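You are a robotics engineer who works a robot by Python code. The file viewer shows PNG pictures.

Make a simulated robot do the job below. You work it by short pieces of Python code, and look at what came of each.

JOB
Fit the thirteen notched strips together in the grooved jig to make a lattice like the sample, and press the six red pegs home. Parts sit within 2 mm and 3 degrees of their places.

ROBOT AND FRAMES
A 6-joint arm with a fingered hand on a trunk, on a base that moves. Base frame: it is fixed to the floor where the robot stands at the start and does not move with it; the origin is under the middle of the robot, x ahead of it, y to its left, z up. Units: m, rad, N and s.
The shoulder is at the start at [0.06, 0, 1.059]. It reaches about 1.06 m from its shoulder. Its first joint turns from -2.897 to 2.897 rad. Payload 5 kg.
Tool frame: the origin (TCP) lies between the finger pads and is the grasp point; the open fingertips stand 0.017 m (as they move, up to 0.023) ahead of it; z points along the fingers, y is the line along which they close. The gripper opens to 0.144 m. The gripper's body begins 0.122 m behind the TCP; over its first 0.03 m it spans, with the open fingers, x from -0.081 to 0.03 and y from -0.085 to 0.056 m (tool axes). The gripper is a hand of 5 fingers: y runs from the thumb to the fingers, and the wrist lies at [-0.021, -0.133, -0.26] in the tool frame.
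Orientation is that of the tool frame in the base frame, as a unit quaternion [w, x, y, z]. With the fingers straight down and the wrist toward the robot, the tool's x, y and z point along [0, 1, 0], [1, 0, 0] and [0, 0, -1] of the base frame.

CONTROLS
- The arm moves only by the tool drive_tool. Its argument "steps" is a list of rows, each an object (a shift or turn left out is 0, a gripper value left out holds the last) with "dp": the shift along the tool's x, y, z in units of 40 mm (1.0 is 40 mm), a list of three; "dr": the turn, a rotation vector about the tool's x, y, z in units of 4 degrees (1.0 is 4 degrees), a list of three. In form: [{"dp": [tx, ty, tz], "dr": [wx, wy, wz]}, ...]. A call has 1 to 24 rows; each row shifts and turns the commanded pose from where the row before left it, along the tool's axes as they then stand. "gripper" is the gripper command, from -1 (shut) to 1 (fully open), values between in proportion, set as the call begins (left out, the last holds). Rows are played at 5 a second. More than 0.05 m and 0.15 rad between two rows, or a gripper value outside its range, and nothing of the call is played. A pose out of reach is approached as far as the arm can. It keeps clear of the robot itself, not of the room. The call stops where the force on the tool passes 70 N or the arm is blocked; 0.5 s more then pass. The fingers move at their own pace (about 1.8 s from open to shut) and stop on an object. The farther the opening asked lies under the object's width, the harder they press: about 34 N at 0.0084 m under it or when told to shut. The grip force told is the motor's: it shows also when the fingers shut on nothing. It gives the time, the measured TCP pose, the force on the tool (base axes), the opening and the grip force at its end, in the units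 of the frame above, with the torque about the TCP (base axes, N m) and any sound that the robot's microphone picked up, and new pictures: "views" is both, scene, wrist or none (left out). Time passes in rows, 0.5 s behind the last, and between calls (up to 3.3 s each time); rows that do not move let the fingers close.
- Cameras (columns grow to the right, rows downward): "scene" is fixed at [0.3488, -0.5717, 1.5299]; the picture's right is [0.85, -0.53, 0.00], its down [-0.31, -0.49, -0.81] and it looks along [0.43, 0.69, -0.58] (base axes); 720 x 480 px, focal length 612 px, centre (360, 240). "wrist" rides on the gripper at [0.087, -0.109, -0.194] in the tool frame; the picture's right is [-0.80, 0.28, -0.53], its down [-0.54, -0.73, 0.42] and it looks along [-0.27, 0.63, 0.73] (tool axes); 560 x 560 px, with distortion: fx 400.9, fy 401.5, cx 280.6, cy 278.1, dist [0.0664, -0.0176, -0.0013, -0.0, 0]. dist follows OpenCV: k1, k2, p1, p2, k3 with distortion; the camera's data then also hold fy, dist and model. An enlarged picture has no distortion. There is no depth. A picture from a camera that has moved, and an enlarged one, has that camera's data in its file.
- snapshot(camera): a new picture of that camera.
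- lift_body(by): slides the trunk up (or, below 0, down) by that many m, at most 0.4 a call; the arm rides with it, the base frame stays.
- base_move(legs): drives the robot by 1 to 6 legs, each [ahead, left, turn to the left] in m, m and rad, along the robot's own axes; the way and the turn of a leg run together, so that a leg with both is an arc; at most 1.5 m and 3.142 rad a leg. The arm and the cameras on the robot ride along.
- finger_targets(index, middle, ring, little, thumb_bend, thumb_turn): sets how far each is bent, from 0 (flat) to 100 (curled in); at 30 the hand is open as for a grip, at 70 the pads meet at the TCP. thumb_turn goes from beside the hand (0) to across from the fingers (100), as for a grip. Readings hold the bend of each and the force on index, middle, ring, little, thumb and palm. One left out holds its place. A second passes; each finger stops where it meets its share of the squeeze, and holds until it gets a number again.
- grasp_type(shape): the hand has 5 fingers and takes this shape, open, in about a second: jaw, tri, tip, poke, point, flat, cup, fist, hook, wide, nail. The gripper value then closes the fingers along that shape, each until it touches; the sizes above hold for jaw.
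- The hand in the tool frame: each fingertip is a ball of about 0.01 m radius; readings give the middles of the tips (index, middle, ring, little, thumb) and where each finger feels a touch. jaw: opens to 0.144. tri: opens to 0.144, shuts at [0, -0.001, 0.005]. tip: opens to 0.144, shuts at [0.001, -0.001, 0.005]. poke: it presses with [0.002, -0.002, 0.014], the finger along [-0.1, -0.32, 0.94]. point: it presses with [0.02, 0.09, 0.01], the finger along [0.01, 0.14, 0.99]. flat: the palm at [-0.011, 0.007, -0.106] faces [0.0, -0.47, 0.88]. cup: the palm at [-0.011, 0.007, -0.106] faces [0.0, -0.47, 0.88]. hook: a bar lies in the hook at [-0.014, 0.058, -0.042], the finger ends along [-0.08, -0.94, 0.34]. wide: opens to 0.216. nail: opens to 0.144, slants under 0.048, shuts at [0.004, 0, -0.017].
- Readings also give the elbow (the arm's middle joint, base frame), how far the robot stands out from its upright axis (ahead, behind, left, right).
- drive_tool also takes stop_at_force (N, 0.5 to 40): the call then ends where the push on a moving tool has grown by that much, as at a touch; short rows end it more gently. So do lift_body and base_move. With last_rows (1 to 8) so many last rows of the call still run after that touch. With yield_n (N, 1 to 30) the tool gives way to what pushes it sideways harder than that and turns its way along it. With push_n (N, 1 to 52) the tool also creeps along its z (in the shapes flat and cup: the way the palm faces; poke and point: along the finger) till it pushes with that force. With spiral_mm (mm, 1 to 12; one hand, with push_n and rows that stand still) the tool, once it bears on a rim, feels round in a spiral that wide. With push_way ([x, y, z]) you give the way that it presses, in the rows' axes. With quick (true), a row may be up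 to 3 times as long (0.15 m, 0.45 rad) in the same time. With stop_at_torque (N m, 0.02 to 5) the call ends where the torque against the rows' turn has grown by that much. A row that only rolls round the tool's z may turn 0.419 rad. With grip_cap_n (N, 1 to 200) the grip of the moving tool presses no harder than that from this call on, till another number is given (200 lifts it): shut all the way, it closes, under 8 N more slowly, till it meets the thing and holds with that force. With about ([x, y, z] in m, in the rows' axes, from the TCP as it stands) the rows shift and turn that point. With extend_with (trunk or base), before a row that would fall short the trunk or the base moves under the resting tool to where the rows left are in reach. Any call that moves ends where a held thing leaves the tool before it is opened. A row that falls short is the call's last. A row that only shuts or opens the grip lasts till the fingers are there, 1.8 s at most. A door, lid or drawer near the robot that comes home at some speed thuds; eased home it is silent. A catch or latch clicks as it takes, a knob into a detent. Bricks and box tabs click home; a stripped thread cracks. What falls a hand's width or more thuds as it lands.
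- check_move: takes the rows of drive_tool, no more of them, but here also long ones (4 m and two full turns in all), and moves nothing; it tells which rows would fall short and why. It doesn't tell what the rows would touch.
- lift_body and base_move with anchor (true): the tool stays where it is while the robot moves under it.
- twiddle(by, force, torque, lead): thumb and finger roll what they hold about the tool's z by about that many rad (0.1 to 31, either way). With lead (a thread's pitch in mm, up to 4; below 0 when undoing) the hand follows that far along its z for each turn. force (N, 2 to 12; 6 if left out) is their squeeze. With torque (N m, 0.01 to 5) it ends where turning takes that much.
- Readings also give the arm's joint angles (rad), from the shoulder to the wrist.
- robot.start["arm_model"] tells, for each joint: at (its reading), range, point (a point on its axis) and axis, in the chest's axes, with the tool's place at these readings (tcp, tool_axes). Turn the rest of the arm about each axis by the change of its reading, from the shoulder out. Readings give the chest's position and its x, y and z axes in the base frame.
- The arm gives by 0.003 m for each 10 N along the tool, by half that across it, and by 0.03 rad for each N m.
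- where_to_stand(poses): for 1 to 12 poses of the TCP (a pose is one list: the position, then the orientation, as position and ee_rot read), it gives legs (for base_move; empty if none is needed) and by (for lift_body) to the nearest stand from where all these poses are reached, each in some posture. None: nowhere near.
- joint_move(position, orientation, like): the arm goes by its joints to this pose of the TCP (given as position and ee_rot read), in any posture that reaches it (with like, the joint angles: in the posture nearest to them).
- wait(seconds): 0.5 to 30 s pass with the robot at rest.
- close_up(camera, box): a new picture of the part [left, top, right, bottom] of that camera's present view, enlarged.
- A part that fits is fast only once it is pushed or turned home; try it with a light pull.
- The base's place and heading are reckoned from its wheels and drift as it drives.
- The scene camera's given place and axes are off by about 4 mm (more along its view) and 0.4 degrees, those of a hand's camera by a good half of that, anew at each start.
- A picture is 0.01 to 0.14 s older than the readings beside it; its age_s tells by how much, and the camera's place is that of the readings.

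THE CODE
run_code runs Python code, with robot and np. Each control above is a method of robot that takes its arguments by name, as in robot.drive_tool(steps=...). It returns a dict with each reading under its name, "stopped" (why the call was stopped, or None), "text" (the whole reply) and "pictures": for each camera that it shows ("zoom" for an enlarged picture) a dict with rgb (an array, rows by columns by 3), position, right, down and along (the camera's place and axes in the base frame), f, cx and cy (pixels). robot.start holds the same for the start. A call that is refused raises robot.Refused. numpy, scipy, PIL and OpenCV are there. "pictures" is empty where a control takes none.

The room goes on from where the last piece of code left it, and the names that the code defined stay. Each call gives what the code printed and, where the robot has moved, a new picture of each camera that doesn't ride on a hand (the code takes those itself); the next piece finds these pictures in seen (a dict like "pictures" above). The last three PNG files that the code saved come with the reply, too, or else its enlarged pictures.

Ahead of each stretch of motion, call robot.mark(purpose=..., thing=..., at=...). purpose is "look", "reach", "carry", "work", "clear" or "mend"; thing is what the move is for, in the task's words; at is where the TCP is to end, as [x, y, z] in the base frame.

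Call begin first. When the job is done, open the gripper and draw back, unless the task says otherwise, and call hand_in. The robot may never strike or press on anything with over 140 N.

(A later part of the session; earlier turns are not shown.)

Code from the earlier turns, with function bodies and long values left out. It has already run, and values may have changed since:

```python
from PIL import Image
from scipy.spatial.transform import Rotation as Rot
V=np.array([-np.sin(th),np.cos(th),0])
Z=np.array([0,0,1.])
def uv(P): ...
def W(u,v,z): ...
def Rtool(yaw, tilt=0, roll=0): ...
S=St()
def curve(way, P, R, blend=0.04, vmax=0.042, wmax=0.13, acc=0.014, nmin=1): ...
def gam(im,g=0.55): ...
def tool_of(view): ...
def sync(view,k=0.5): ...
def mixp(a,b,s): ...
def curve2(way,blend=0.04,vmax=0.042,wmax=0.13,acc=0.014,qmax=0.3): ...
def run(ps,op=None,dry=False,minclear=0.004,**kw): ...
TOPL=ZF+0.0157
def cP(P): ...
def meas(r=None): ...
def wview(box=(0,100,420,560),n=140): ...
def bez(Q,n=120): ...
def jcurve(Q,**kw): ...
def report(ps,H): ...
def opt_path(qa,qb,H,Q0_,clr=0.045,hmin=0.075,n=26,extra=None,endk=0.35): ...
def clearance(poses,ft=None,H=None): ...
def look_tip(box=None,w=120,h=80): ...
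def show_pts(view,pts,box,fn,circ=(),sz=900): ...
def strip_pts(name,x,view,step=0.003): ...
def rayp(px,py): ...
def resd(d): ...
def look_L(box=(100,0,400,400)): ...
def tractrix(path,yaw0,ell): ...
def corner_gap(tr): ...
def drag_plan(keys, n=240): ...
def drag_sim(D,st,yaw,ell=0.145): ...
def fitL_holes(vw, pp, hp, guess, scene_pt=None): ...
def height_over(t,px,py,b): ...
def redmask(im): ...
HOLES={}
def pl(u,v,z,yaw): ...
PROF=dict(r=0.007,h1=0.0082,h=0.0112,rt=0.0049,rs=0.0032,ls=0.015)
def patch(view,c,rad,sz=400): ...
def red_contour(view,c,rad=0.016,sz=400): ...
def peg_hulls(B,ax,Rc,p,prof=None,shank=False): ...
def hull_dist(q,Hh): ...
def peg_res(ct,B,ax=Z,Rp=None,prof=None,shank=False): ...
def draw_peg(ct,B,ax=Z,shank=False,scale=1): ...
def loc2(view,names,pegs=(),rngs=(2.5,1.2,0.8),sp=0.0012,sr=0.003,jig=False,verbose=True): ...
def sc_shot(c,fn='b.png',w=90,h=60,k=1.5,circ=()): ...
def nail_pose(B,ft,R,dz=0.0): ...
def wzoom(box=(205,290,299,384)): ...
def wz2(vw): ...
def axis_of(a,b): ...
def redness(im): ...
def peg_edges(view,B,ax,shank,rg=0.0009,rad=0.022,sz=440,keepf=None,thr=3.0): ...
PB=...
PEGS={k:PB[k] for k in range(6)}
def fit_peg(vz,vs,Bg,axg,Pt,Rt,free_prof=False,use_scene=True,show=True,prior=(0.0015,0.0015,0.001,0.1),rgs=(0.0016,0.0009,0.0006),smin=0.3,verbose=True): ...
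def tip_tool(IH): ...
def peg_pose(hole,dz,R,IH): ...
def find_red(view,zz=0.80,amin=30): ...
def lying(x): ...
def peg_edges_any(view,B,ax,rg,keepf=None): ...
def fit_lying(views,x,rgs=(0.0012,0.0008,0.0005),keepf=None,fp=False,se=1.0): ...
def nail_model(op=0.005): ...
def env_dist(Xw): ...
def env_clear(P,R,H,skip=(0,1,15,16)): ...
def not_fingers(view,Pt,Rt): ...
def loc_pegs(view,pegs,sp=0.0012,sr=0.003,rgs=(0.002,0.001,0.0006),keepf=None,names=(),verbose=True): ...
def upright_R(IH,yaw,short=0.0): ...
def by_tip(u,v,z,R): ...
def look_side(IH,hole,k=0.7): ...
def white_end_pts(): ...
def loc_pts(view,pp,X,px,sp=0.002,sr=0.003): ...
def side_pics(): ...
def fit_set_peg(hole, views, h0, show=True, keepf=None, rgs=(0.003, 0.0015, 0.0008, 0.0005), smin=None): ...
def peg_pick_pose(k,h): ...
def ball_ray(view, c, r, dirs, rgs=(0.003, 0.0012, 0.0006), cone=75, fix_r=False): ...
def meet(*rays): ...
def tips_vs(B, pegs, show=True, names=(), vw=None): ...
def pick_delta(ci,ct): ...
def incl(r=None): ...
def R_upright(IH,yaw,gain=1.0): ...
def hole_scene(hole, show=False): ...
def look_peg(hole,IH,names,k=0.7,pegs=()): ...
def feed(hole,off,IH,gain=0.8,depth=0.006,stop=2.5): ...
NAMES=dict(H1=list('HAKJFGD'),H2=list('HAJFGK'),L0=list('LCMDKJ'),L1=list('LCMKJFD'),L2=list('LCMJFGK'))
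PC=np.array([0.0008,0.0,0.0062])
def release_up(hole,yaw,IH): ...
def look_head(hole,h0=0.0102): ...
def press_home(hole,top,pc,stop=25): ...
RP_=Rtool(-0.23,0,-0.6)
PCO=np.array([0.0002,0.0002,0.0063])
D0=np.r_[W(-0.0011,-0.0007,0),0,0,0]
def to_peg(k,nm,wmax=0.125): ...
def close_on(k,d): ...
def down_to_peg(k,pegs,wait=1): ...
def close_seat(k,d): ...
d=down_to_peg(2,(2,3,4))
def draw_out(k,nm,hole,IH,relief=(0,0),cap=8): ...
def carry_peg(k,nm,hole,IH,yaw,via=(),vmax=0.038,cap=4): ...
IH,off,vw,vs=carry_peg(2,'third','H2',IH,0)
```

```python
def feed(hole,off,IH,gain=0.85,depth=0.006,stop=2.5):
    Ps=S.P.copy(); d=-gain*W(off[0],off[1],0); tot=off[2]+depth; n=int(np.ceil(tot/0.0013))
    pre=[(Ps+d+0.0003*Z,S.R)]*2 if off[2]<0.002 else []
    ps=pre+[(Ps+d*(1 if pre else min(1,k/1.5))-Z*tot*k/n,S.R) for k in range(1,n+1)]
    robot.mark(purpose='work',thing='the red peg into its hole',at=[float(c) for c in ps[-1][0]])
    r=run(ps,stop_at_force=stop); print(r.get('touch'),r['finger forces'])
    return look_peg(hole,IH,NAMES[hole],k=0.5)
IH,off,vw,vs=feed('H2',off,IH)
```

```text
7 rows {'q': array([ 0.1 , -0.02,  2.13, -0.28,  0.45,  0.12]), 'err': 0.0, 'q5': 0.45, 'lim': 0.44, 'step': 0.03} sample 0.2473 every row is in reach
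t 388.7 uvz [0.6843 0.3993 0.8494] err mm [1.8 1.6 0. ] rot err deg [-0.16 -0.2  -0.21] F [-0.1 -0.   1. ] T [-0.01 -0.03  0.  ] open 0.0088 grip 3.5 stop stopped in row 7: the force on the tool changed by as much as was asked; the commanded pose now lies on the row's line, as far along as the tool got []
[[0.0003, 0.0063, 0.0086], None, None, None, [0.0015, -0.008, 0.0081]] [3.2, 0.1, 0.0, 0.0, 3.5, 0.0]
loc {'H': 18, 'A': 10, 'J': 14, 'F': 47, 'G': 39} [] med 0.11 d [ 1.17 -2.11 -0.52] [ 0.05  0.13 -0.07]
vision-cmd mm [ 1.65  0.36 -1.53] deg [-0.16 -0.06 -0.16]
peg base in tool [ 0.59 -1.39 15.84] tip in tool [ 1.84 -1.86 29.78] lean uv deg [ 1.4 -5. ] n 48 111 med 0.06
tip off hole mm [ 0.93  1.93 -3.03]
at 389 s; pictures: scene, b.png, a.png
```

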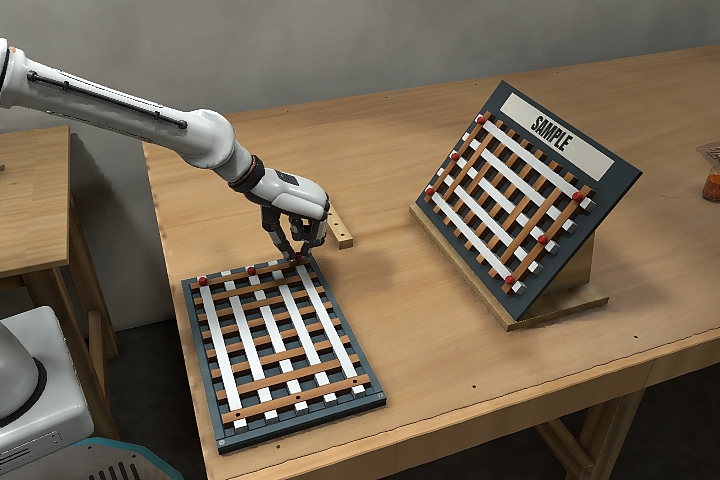

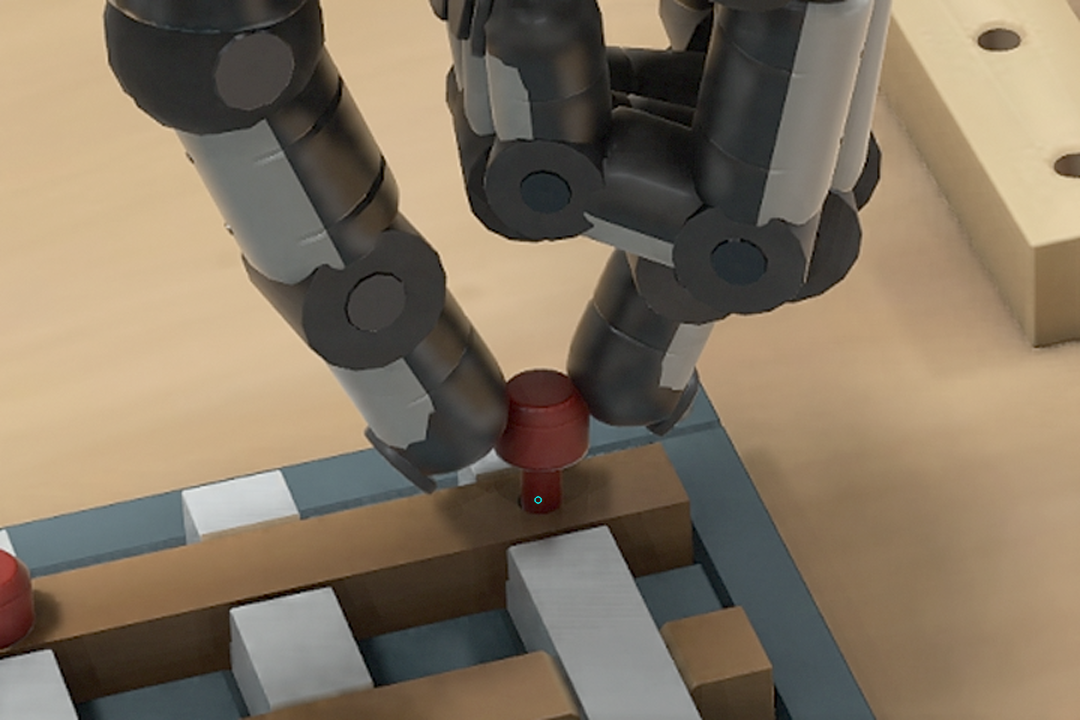

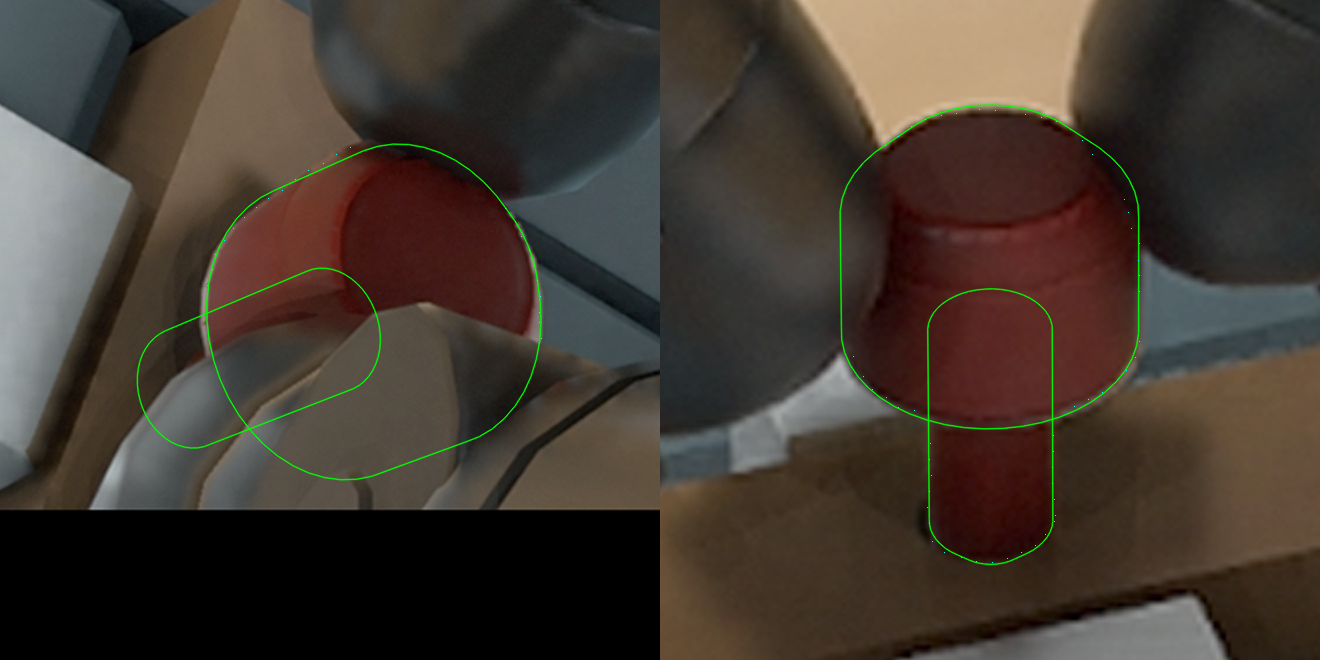

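```python
def depth_now(hole,vw,vs):
    Pt,Rt=tool_of(vw); vz=wz2(vw); B,ax=fit_set_peg(hole,[vz,vs],0.0107,keepf=not_fingers(vz,Pt,Rt),rgs=(0.0015,0.0008,0.0005)); return PROF['ls']-(B[2]-TOPL)
print(depth_now('H2',vw,vs))
```

```text
H2 head above lattice mm 10.82 lean [4.2 1.7] shift [ 0.38 -0.04] [52, 82]
0.0032102948978401814
at 389 s; pictures: a.png
```

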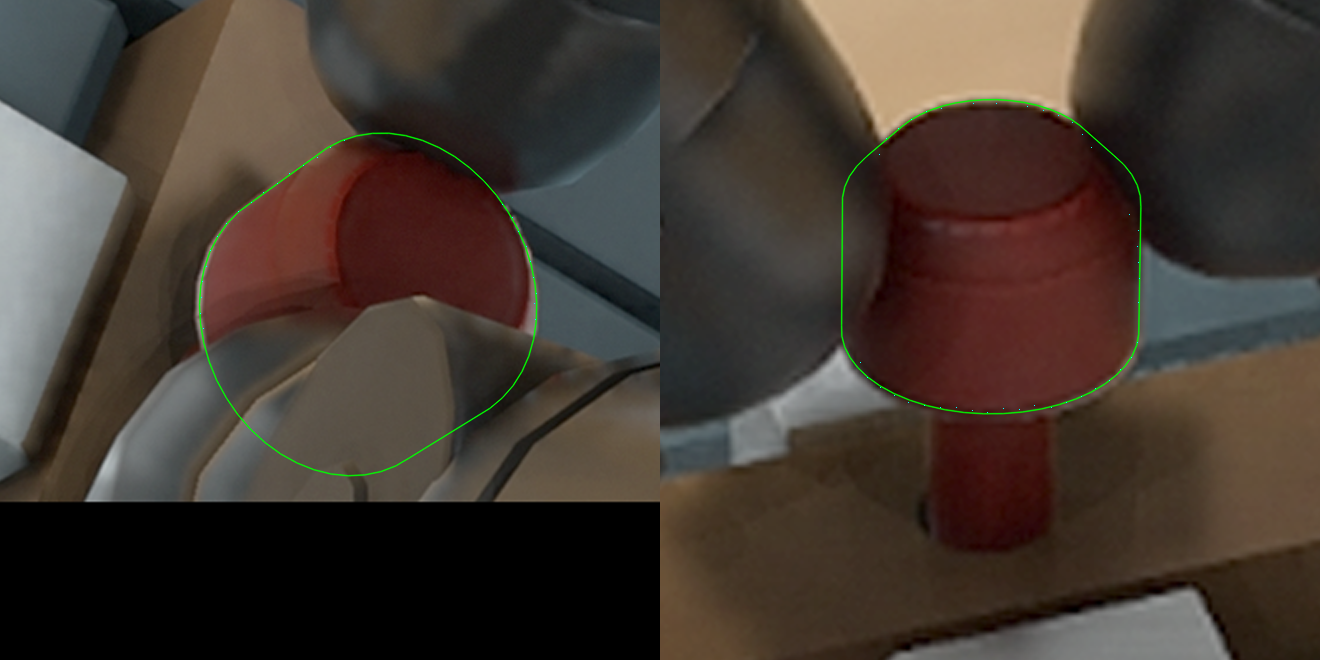

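```python
top,pc=release_up('H2',0,IH)
if abs(top[2]-TOPL-0.0207)<0.002 and np.linalg.norm((top-W(*HOLES['H2']))[:2])<0.0045: press_home('H2',top,pc)
```

```text
5 rows {'q': array([ 0.1 , -0.05,  2.11, -0.27,  0.5 ,  0.09]), 'err': 0.0, 'q5': 0.45, 'lim': 0.44, 'step': 0.03} sample 0.2473 every row is in reach
t 390.9 uvz [0.6821 0.3982 0.8649] err mm [0.5 1.  0.3] rot err deg [ 0.15 -0.22  0.15] F [ 1.2 -0.8 -0.1] T [ 0.04 -0.02 -0.01] open 0.021 grip 0.0 stop None []
None
loc {'H': 8, 'F': 40, 'G': 31} [] med 0.08 d [ 0.1  -1.25 -0.94] [-0.06  0.08  0.02]
vision-cmd mm [ 1.54  1.89 -2.13] deg [ 0.33 -0.21  0.24]
H2 head above lattice mm 9.58 lean [5.6 4.5] shift [0.48 0.88] [90, 127]
pinch over top mm [-0.8 -0.5 15.5]
18 rows {'q': array([ 0.11, -0.01,  2.15, -0.25,  0.41,  0.12]), 'err': 0.0, 'q5': 0.41, 'lim': 0.41, 'step': 0.01} sample 0.2444 every row is in reach
t 395.6 uvz [0.6821 0.398  0.8452] err mm [0.8 1.2 8.8] rot err deg [-0.08 -0.38 -0.04] F [-0.6 -1.2 14. ] T [ 0.02 -0.04 -0.01] open 0.0 grip 13.8 stop None ['heard: snap']
None [0.0, 0.1, 0.1, 0.1, 0.1, 0.0] [0.0029, 0.0064, 0.0061] [-0.0008, -0.0095, 0.0042] down mm 26.5 of 26.5
H2 head above lattice mm 0.82 lean [3.4 1.1] shift [ 0.58 -0.18] [67]
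at 396 s; pictures: scene, b.png, a.png
```

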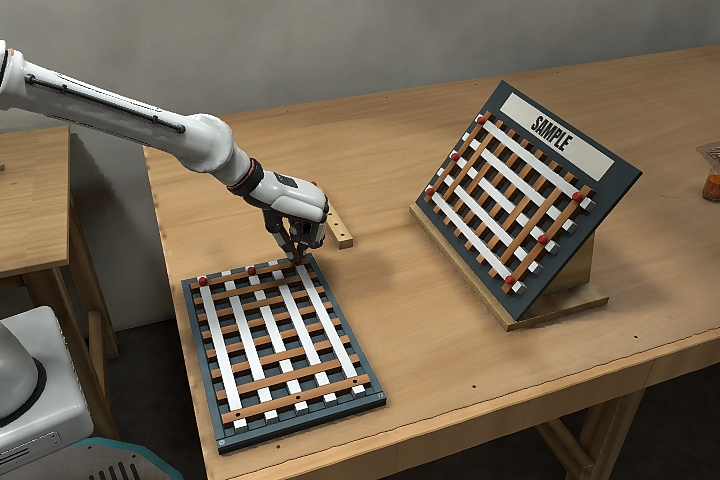

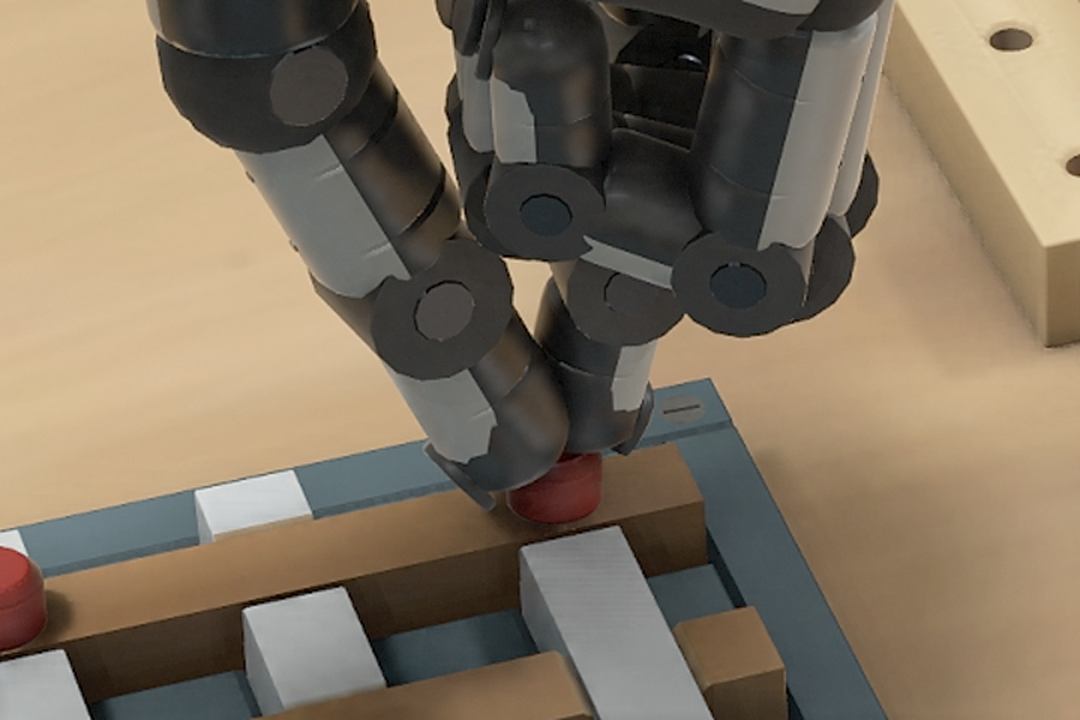

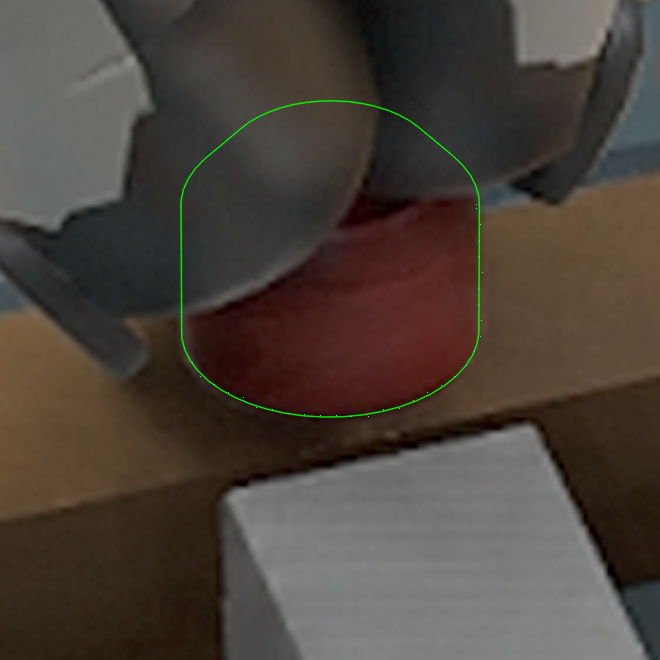

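```python
import inspect
d=to_peg(3,'fourth')
v=sc_shot(W(*HOLES['H2']),'s.png'); fit_set_peg('H2',[v],0.0)
```

```text
11 rows {'q': array([-0.21,  0.39,  1.59, -0.64,  0.7 ,  0.55]), 'err': 0.0, 'q5': 0.43, 'lim': 0.43, 'step': 0.13} sample 0.1528 every row is in reach
t 399.0 uvz [0.7965 0.5841 0.8578] err mm [1.9 0.7 2.2] rot err deg [ 0.06 -0.05 -0.2 ] F [-0.5  0.  -0.2] T [-0.01 -0.01 -0.01] open 0.0 grip 13.9 stop None []
loc pegs [77, 120, 131] {} med 0.05 d [-1.43 -0.76 -0.45] [ 0.02  0.12 -0.1 ]
vision-cmd mm [0.63 0.12 1.71] deg [-0.07  0.15 -0.25]
8 rows {'q': array([-0.21,  0.41,  1.62, -0.65,  0.65,  0.6 ]), 'err': 0.0, 'q5': 0.65, 'lim': 0.95, 'step': 0.01} sample 0.1453 every row is in reach
t 416.3 uvz [0.7945 0.5829 0.835 ] err mm [-0.1 -0.5  1.8] rot err deg [-0.2   0.17  0.21] F [0.9 0.8 0.3] T [-0.01  0.04  0.  ] open 0.0203 grip 0.0 stop None []
None [0.0012, 0.0202, 0.0067] [0.0006, -0.0224, 0.0039]
loc pegs [110, 123, 130] {} med 0.04 d [ 0.54 -1.72  0.54] [-0.05 -0.07 -0.08]
index from peg [19.4 -0.9 10.5] thumb [-22.5  -1.5  12.5] miss 0.45 bias [-0.9  0.3  0.7] [-0.9  1.   1.1]
vision-cmd mm [-0.9  -0.95  0.01] deg [-0.1   0.06  0.34]
to go [ 0.81  1.19 -1.83]
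H2 head above lattice mm 0.43 lean [1.8 0.4] shift [ 0.58 -0.18] [128]
at 416 s; pictures: scene, b.png, s.png, a.png
```

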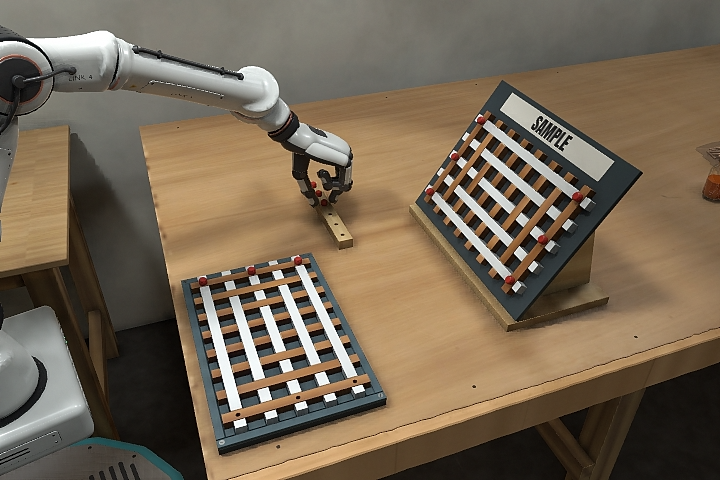

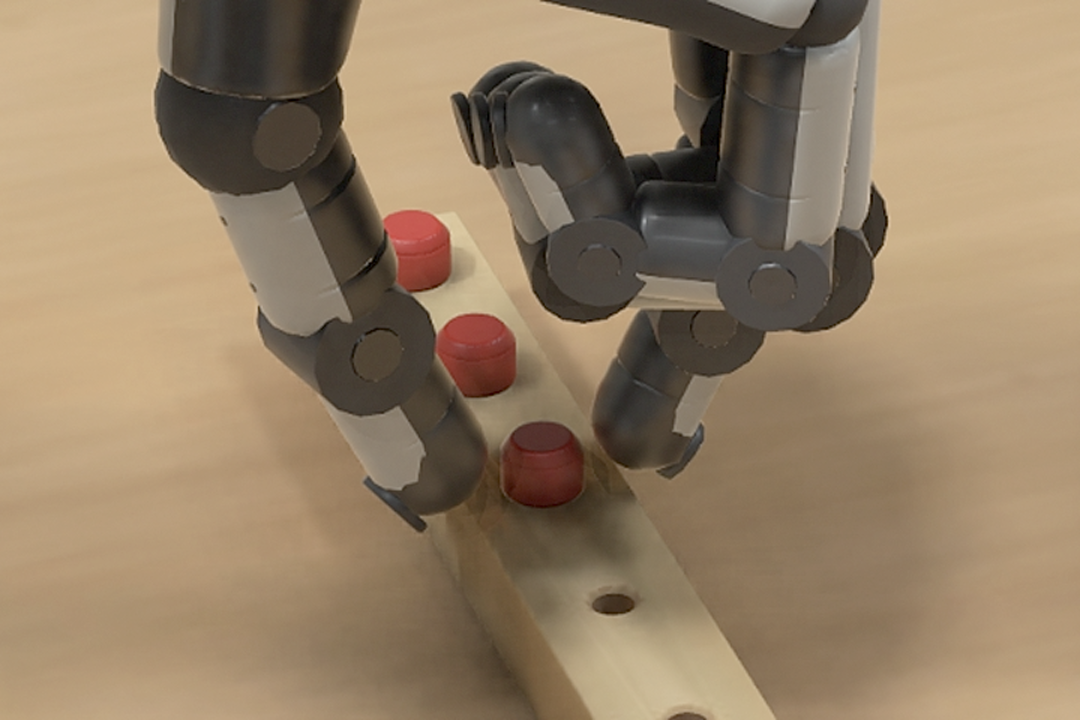

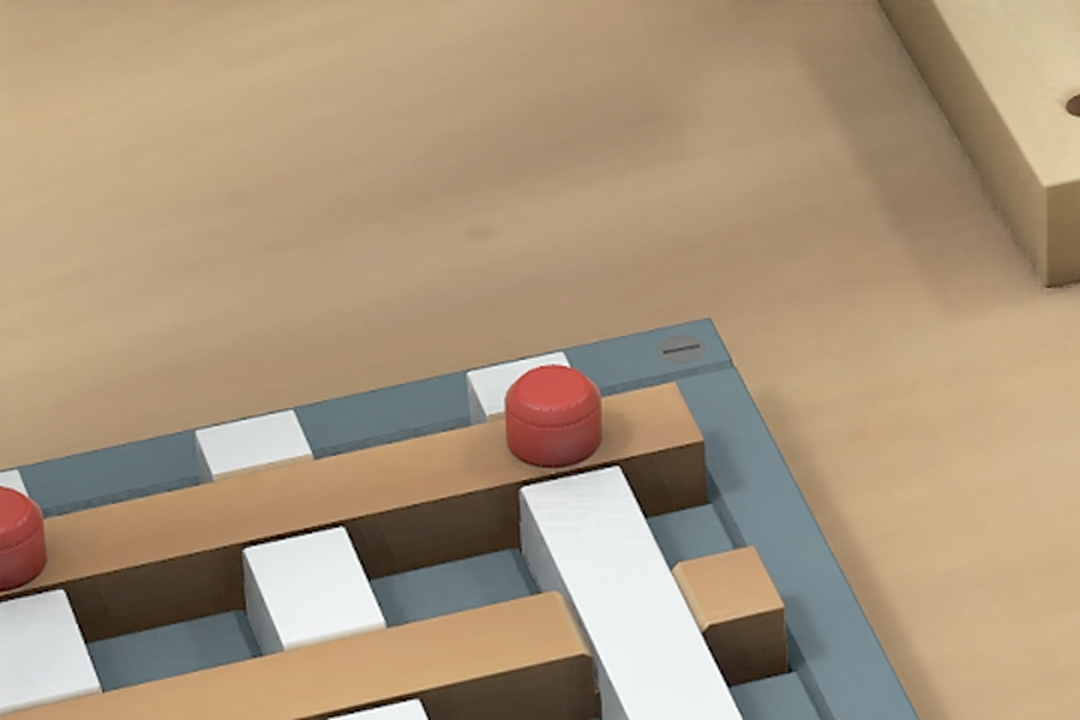

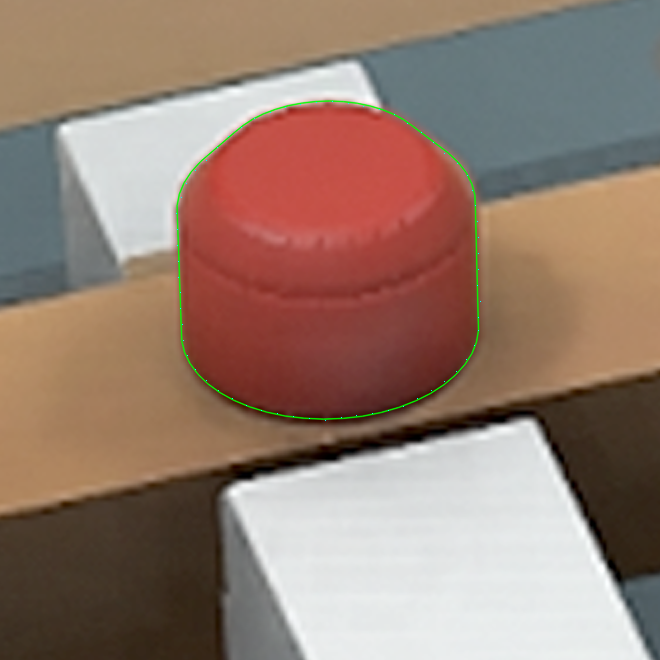

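```python
ci,ct,IH,vw=close_seat(3,d); sync(vw,0.5)
for h in ['L0','L1','L2']: hole_scene(h)
print(HOLES)
```

```text
10 rows {'q': array([-0.21,  0.42,  1.63, -0.66,  0.62,  0.62]), 'err': 0.0, 'q5': 0.62, 'lim': 0.94, 'step': 0.01} sample 0.1406 every row is in reach
t 418.9 uvz [0.796  0.5843 0.8322] err mm [1.1 0.4 0.7] rot err deg [-0.12 -0.18  0.05] F [ 0.8 -0.4  2.7] T [0.01 0.01 0.01] open 0.0109 grip 6.0 stop stopped in row 10: the force on the tool changed by as much as was asked; the commanded pose now lies on the row's line, as far along as the tool got []
[[0.0006, 0.006, 0.0062], None, None, None, [0.0001, -0.0091, 0.0079]] [5.8, 0.1, 0.1, 0.0, 5.2, 0.1] [0.0011, 0.0135, 0.0063] [0.0002, -0.0165, 0.0036] [(-1.0, -4.0, 7.5), (30.0, -1.0, 8.6)] down -0.1
loc pegs [124, 129] {} med 0.04 d [-0.41 -0.88  1.09] [-0.02 -0.01 -0.13]
index from peg [14.3  1.3  9.5] thumb [-16.3   0.4  10.9] miss 0.05 bias [0.  0.7 0.9] [0.  0.2 1.8]
vision-cmd [-0.1 -0.2  0.6]
vision-cmd mm [-0.09 -0.17  0.55] deg [-0.07 -0.2   0.1 ]
L0 shift mm [-0.  0.] r 3.55
L1 shift mm [-0. -0.] r 3.55
L2 shift mm [0. 0.] r 3.54
{'H0': array([0.5059, 0.3985, 0.8211]), 'H1': array([0.5935, 0.3983, 0.8211]), 'H2': array([0.6817, 0.398 , 0.8211]), 'L0': array([0.5042, 0.0901, 0.8211]), 'L1': array([0.5924, 0.0896, 0.8211]), 'L2': array([0.6806, 0.089 , 0.8211]), 'tmp': array([0.7947, 0.5435, 0.8155])}
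at 419 s; pictures: scene, b.png, a.png, s.png
```

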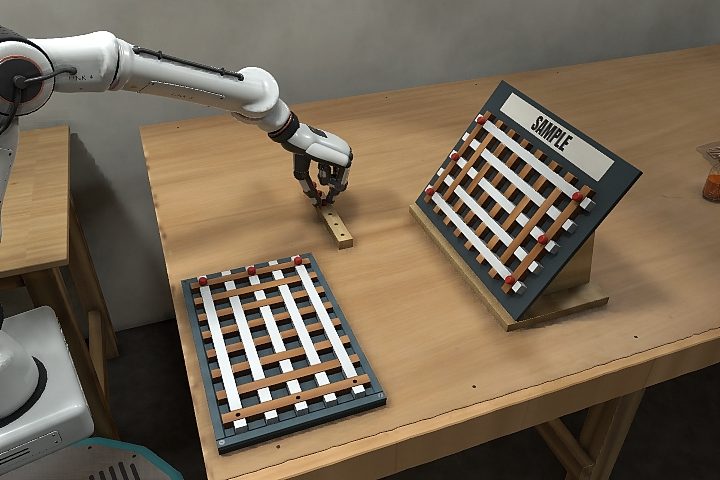

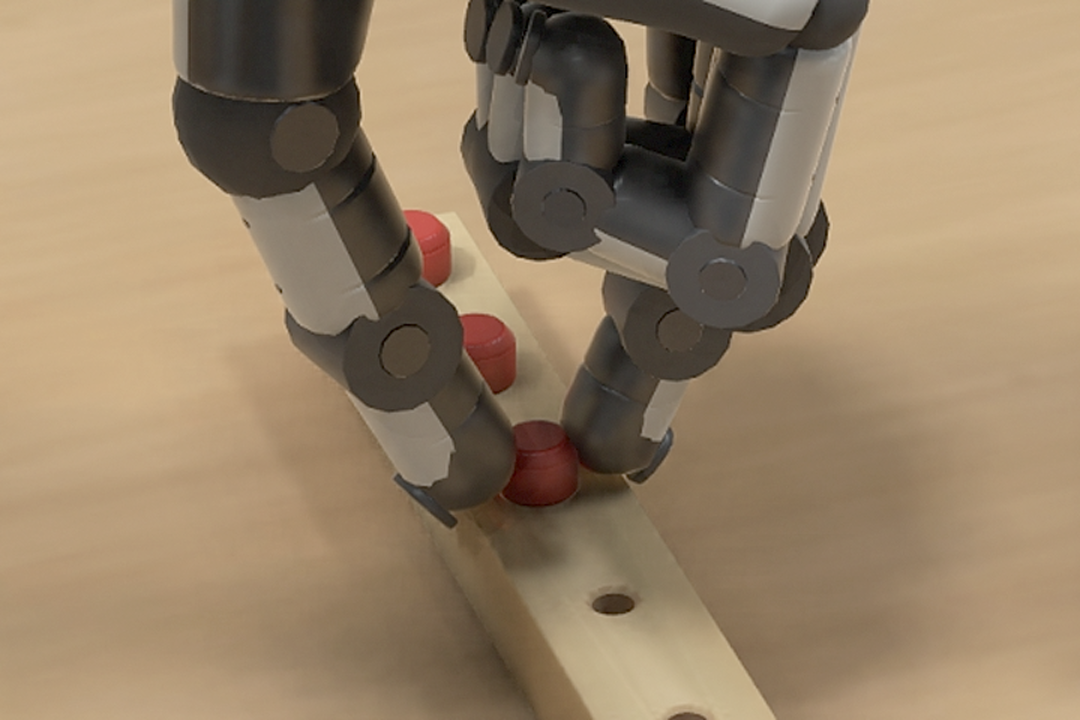

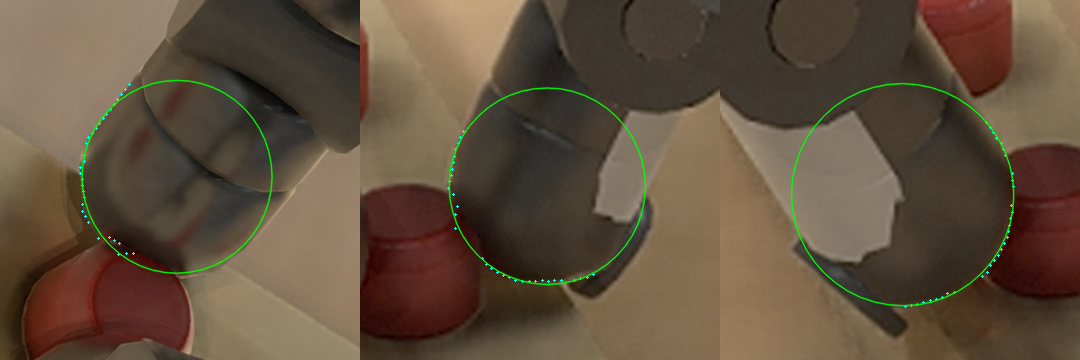

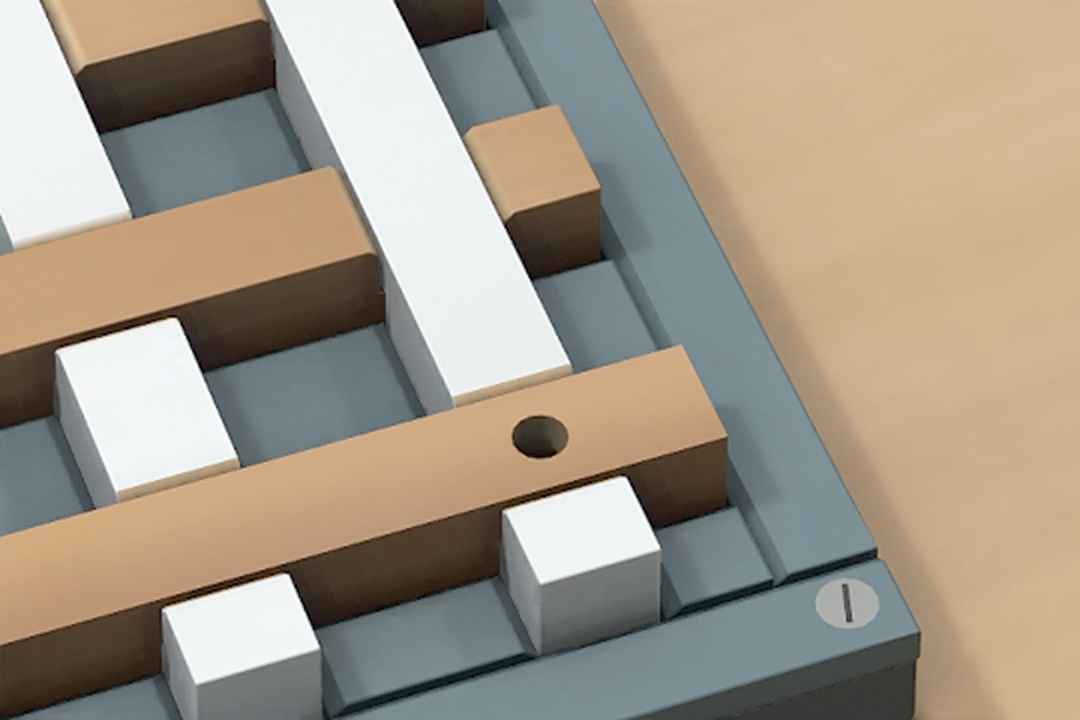

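```python
print(np.degrees(Rot.from_matrix(Rtool(0).T@RP_).as_rotvec()), np.degrees(Rot.from_matrix(Rtool(0).T@S.R).as_rotvec()), PCO, PC)
print(PROF)
```

```text
[-0.6    -0.0012  0.23  ] [-0.6697 -0.0869  0.0123] [0.0002 0.0002 0.0063] [0.0008 0.     0.0062]
{'r': 0.0074, 'h1': 0.0077, 'h': 0.0103, 'rt': 0.0053, 'rs': 0.0031, 'ls': 0.014, 'lc': 0.0012, 'rtip': 0.002}
at 419 s; pictures: none, as the robot has not moved
```

```python
Rn=S.R@Rot.from_euler('x',-1.2,degrees=True).as_matrix(); Pg=S.P.copy()
ps=[(Pg-0.0012*j*Z,Rn) for j in range(1,5)]
r=run(ps,stop_at_force=11); print(r.get('touch'),r['finger forces'],r['fingertips'][0],r['fingertips'][4],incl(),'down',round(1000*(Pg-S.P)[2],1))
ci,ct,vw,vs=tips_vs(PB[3],[4,5]); Pt,Rt=tool_of(vw); print('vision-cmd',(uv(Pt-S.P)*1000).round(1)); IH=((PB[3]-Pt)@Rt,Z@Rt)
```

```text
4 rows {'q': array([-0.22,  0.4 ,  1.65, -0.7 ,  0.6 ,  0.66]), 'err': 0.0, 'q5': 0.6, 'lim': 0.92, 'step': 0.05} sample 0.1438 every row is in reach
t 419.8 uvz [0.7955 0.5838 0.8316] err mm [ 0.7 -0.   4.7] rot err deg [ 0.2  -0.16  0.07] F [-0.3 -1.   8.4] T [-0.01  0.01 -0.01] open 0.0109 grip 5.9 stop None []
[[0.0012, 0.0065, 0.0073], None, None, None, [-0.0001, -0.0088, 0.0061]] [8.6, 0.0, 0.1, 0.0, 8.1, 0.0] [0.0014, 0.0144, 0.0061] [-0.0005, -0.0171, 0.0033] [(9.0, -1.0, 8.0), (19.0, 3.0, 8.8)] down 4.8
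loc pegs [128, 126] {} med 0.04 d [-2.09 -0.17  0.7 ] [ 0.03  0.12 -0.16]
index from peg [14.6  1.9  9. ] thumb [-16.4  -0.   10. ] miss 0.43 bias [-0.1  0.3  1. ] [-0.1  0.8  1.7]
vision-cmd [-0.3  0.4  4.1]
at 420 s; pictures: scene, b.png, a.png
```

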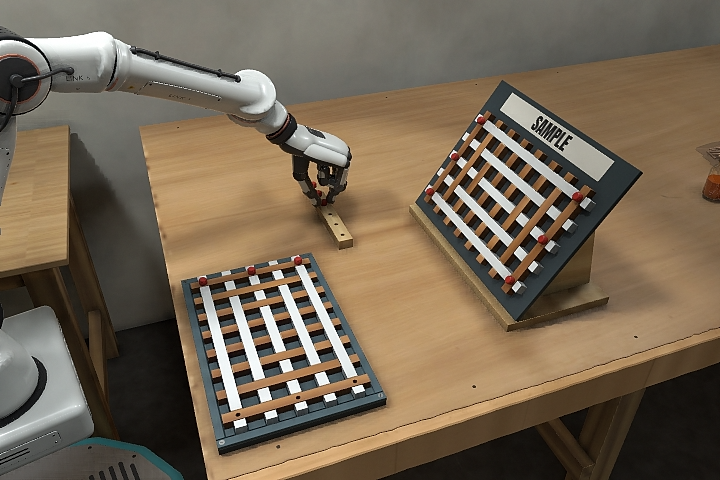

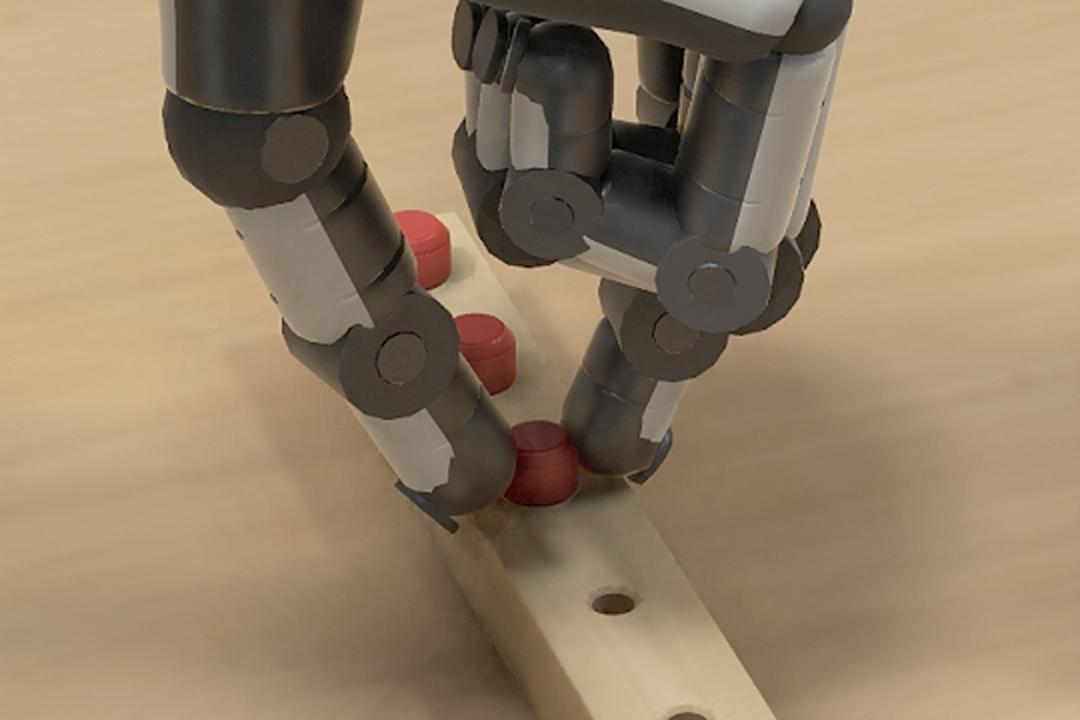

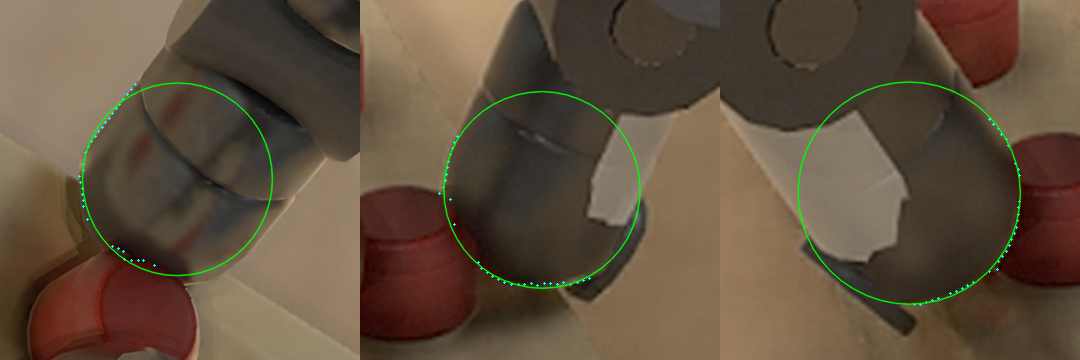

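```python
def draw_out(k,nm,hole,IH,relief=(0,0),cap=8,pre=0.0):
    rl=W(relief[0],relief[1],0)
    dzs=([pre*0.6] if pre>0.001 else [])+[pre+x for x in (0.001,0.003,0.006,0.010,0.015,0.021,0.025)]
    ps=[(S.P+dz*Z+rl*min(1,dz/0.002),S.R) for dz in dzs]
    robot.mark(purpose='carry',thing='the %s red peg'%nm,at=[float(c) for c in W(*HOLES[hole])+0.025*Z])
    r=run(ps,grip_cap_n=cap); print(r.get('touch'),r['finger forces'],incl()); assert not r['stopped']
    pegs=[j for j in range(k+1,min(6,k+3))]
    vw=wview((0,140,420,560)); vw.d=D0.copy()
    if pegs: loc_pegs(vw,pegs); sync(vw,0.8)
    Pt,Rt=tool_of(vw); vz=wz2(vw); vs=sc_shot(Pt+Rt@IH[0])
    B,ax=fit_peg(vz,vs,Pt+Rt@IH[0],Rt@IH[1],Pt,Rt,smin=-2,rgs=(0.003,0.0015,0.0008,0.0005),prior=(0.002,0.002,0.002,0.15))
    return (B-Pt)@Rt,ax@Rt
IH=draw_out(3,'fourth','L2',IH,relief=(-0.0001,-0.0002),pre=0.003); print(IH)
```

```text
8 rows {'q': array([-0.22,  0.38,  1.61, -0.66,  0.66,  0.59]), 'err': 0.0, 'q5': 0.61, 'lim': 0.92, 'step': 0.02} sample 0.1447 every row is in reach
t 421.7 uvz [0.7939 0.5843 0.8417] err mm [-0.9  0.7  0. ] rot err deg [0.1  0.08 0.07] F [-0.3 -0.4 -0.3] T [0.03 0.03 0.  ] open 0.0064 grip 7.8 stop stopped in row 8: the held thing left the tool; the commanded pose is now the measured one []
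None [0.0, 0.1, 0.0, 0.1, 0.0, 0.0] []
Traceback (most recent call last):
  File "code212", line 13, in <module>
    IH=draw_out(3,'fourth','L2',IH,relief=(-0.0001,-0.0002),pre=0.003); print(IH)
  File "code212", line 6, in draw_out
    r=run(ps,grip_cap_n=cap); print(r.get('touch'),r['finger forces'],incl()); assert not r['stopped']
                                                                                      ^^^^^^^^^^^^^^^^
AssertionError
at 422 s; pictures: scene
```

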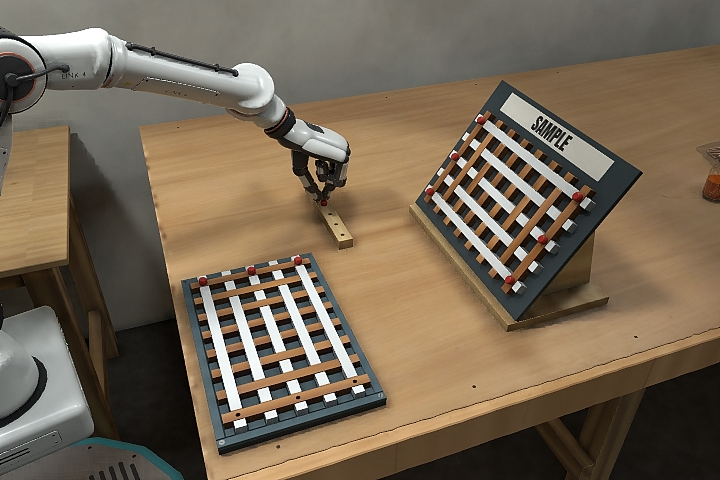

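```python
vs=sc_shot(PB[3]+0.01*Z); vz=wzoom((200,260,340,400)); Image.fromarray(gam(vz.pic(0)['rgb'],0.65)).save('a.png'); print(S.r['text'])
```

```text
clock: 421.7
position: [0.8934, 0.4194, 0.8417]
ee_rot: [0.012, 0.771, 0.636, 0.01]
contact_force: [-0.4, -0.3, -0.3]
torque: [0.03, 0.02, 0.0]
opening: 0.0064
grasp_force: 7.8
shape: tip
bend: [71.0, 99.0, 100.0, 100.0, 68.0, 100.0]
finger forces: [0.0, 0.1, 0.0, 0.1, 0.0, 0.0]
fingertips: [[0.0037, 0.0061, 0.0037], [-0.0122, -0.0042, -0.081], [-0.0354, -0.0067, -0.0907], [-0.0512, -0.0093, -0.098], [0.001, -0.0116, 0.003]]
joint angles: [-0.22, 0.38, 0.0, 1.641, -0.679, 0.634, 0.625]
elbow: [0.37, 0.3383, 1.2429]
joints allow a turn about the tool's z of: [1.571, -0.175]
trunk travel left (down, up): [-0.338, 0.252]
robot x, y, heading: [0.1493, 0.3004, 0.011]
stands out: [0.802, 0.319, 0.319, 0.319]
chest position: [0.1486, 0.2983, 0.928]
chest axes: [[1.0, 0.0097, -0.0013], [-0.0097, 1.0, -0.0007], [0.0013, 0.0008, 1.0]]
stopped in row 8: the held thing left the tool; the commanded pose is now the measured one
at 422 s; pictures: b.png, a.png
```

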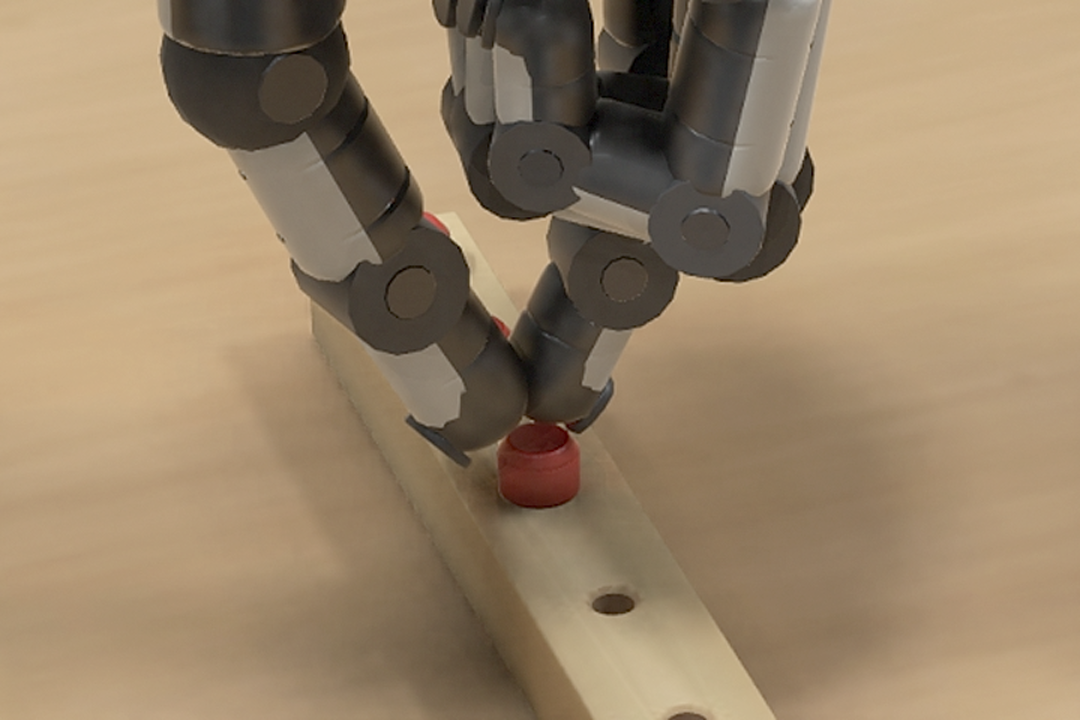

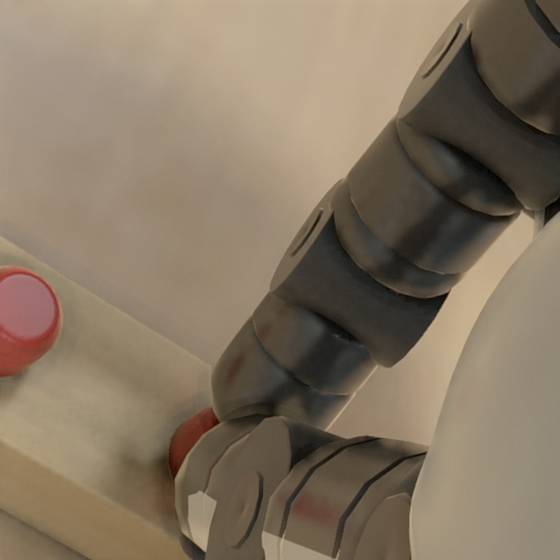

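```python
robot.mark(purpose='mend',thing='the fourth red peg, gripped anew',at=[float(c) for c in PB[3]+0.016*Z])
S.P,S.R=meas(S.r)
d=down_to_peg(3,[4,5],wait=1)
```

```text
6 rows {'q': array([-0.21,  0.41,  1.62, -0.66,  0.64,  0.6 ]), 'err': 0.0, 'q5': 0.63, 'lim': 0.92, 'step': 0.02} sample 0.145 every row is in reach
t 423.7 uvz [0.7944 0.5833 0.8337] err mm [-0.2 -0.1  1.3] rot err deg [-0.04  0.19 -0.03] F [ 0.3  0.9 -0.1] T [-0.02  0.03  0.01] open 0.0226 grip 0.1 stop None []
None [0.0006, 0.021, 0.0056] [0.0004, -0.022, 0.004]
loc pegs [121, 131] {} med 0.04 d [-1.38 -1.03 -0.37] [-0.03  0.12 -0.09]
index from peg [20.   0.1 10.6] thumb [-22.9   0.1  11.9] miss 0.23 bias [-0.3  0.7  1.5] [-0.3  0.9  1.6]
vision-cmd mm [-1.54  0.13  0.73] deg [-0.1   0.3  -0.12]
to go [ 0.72 -0.09 -1.39]
at 424 s; pictures: scene, b.png, a.png
```

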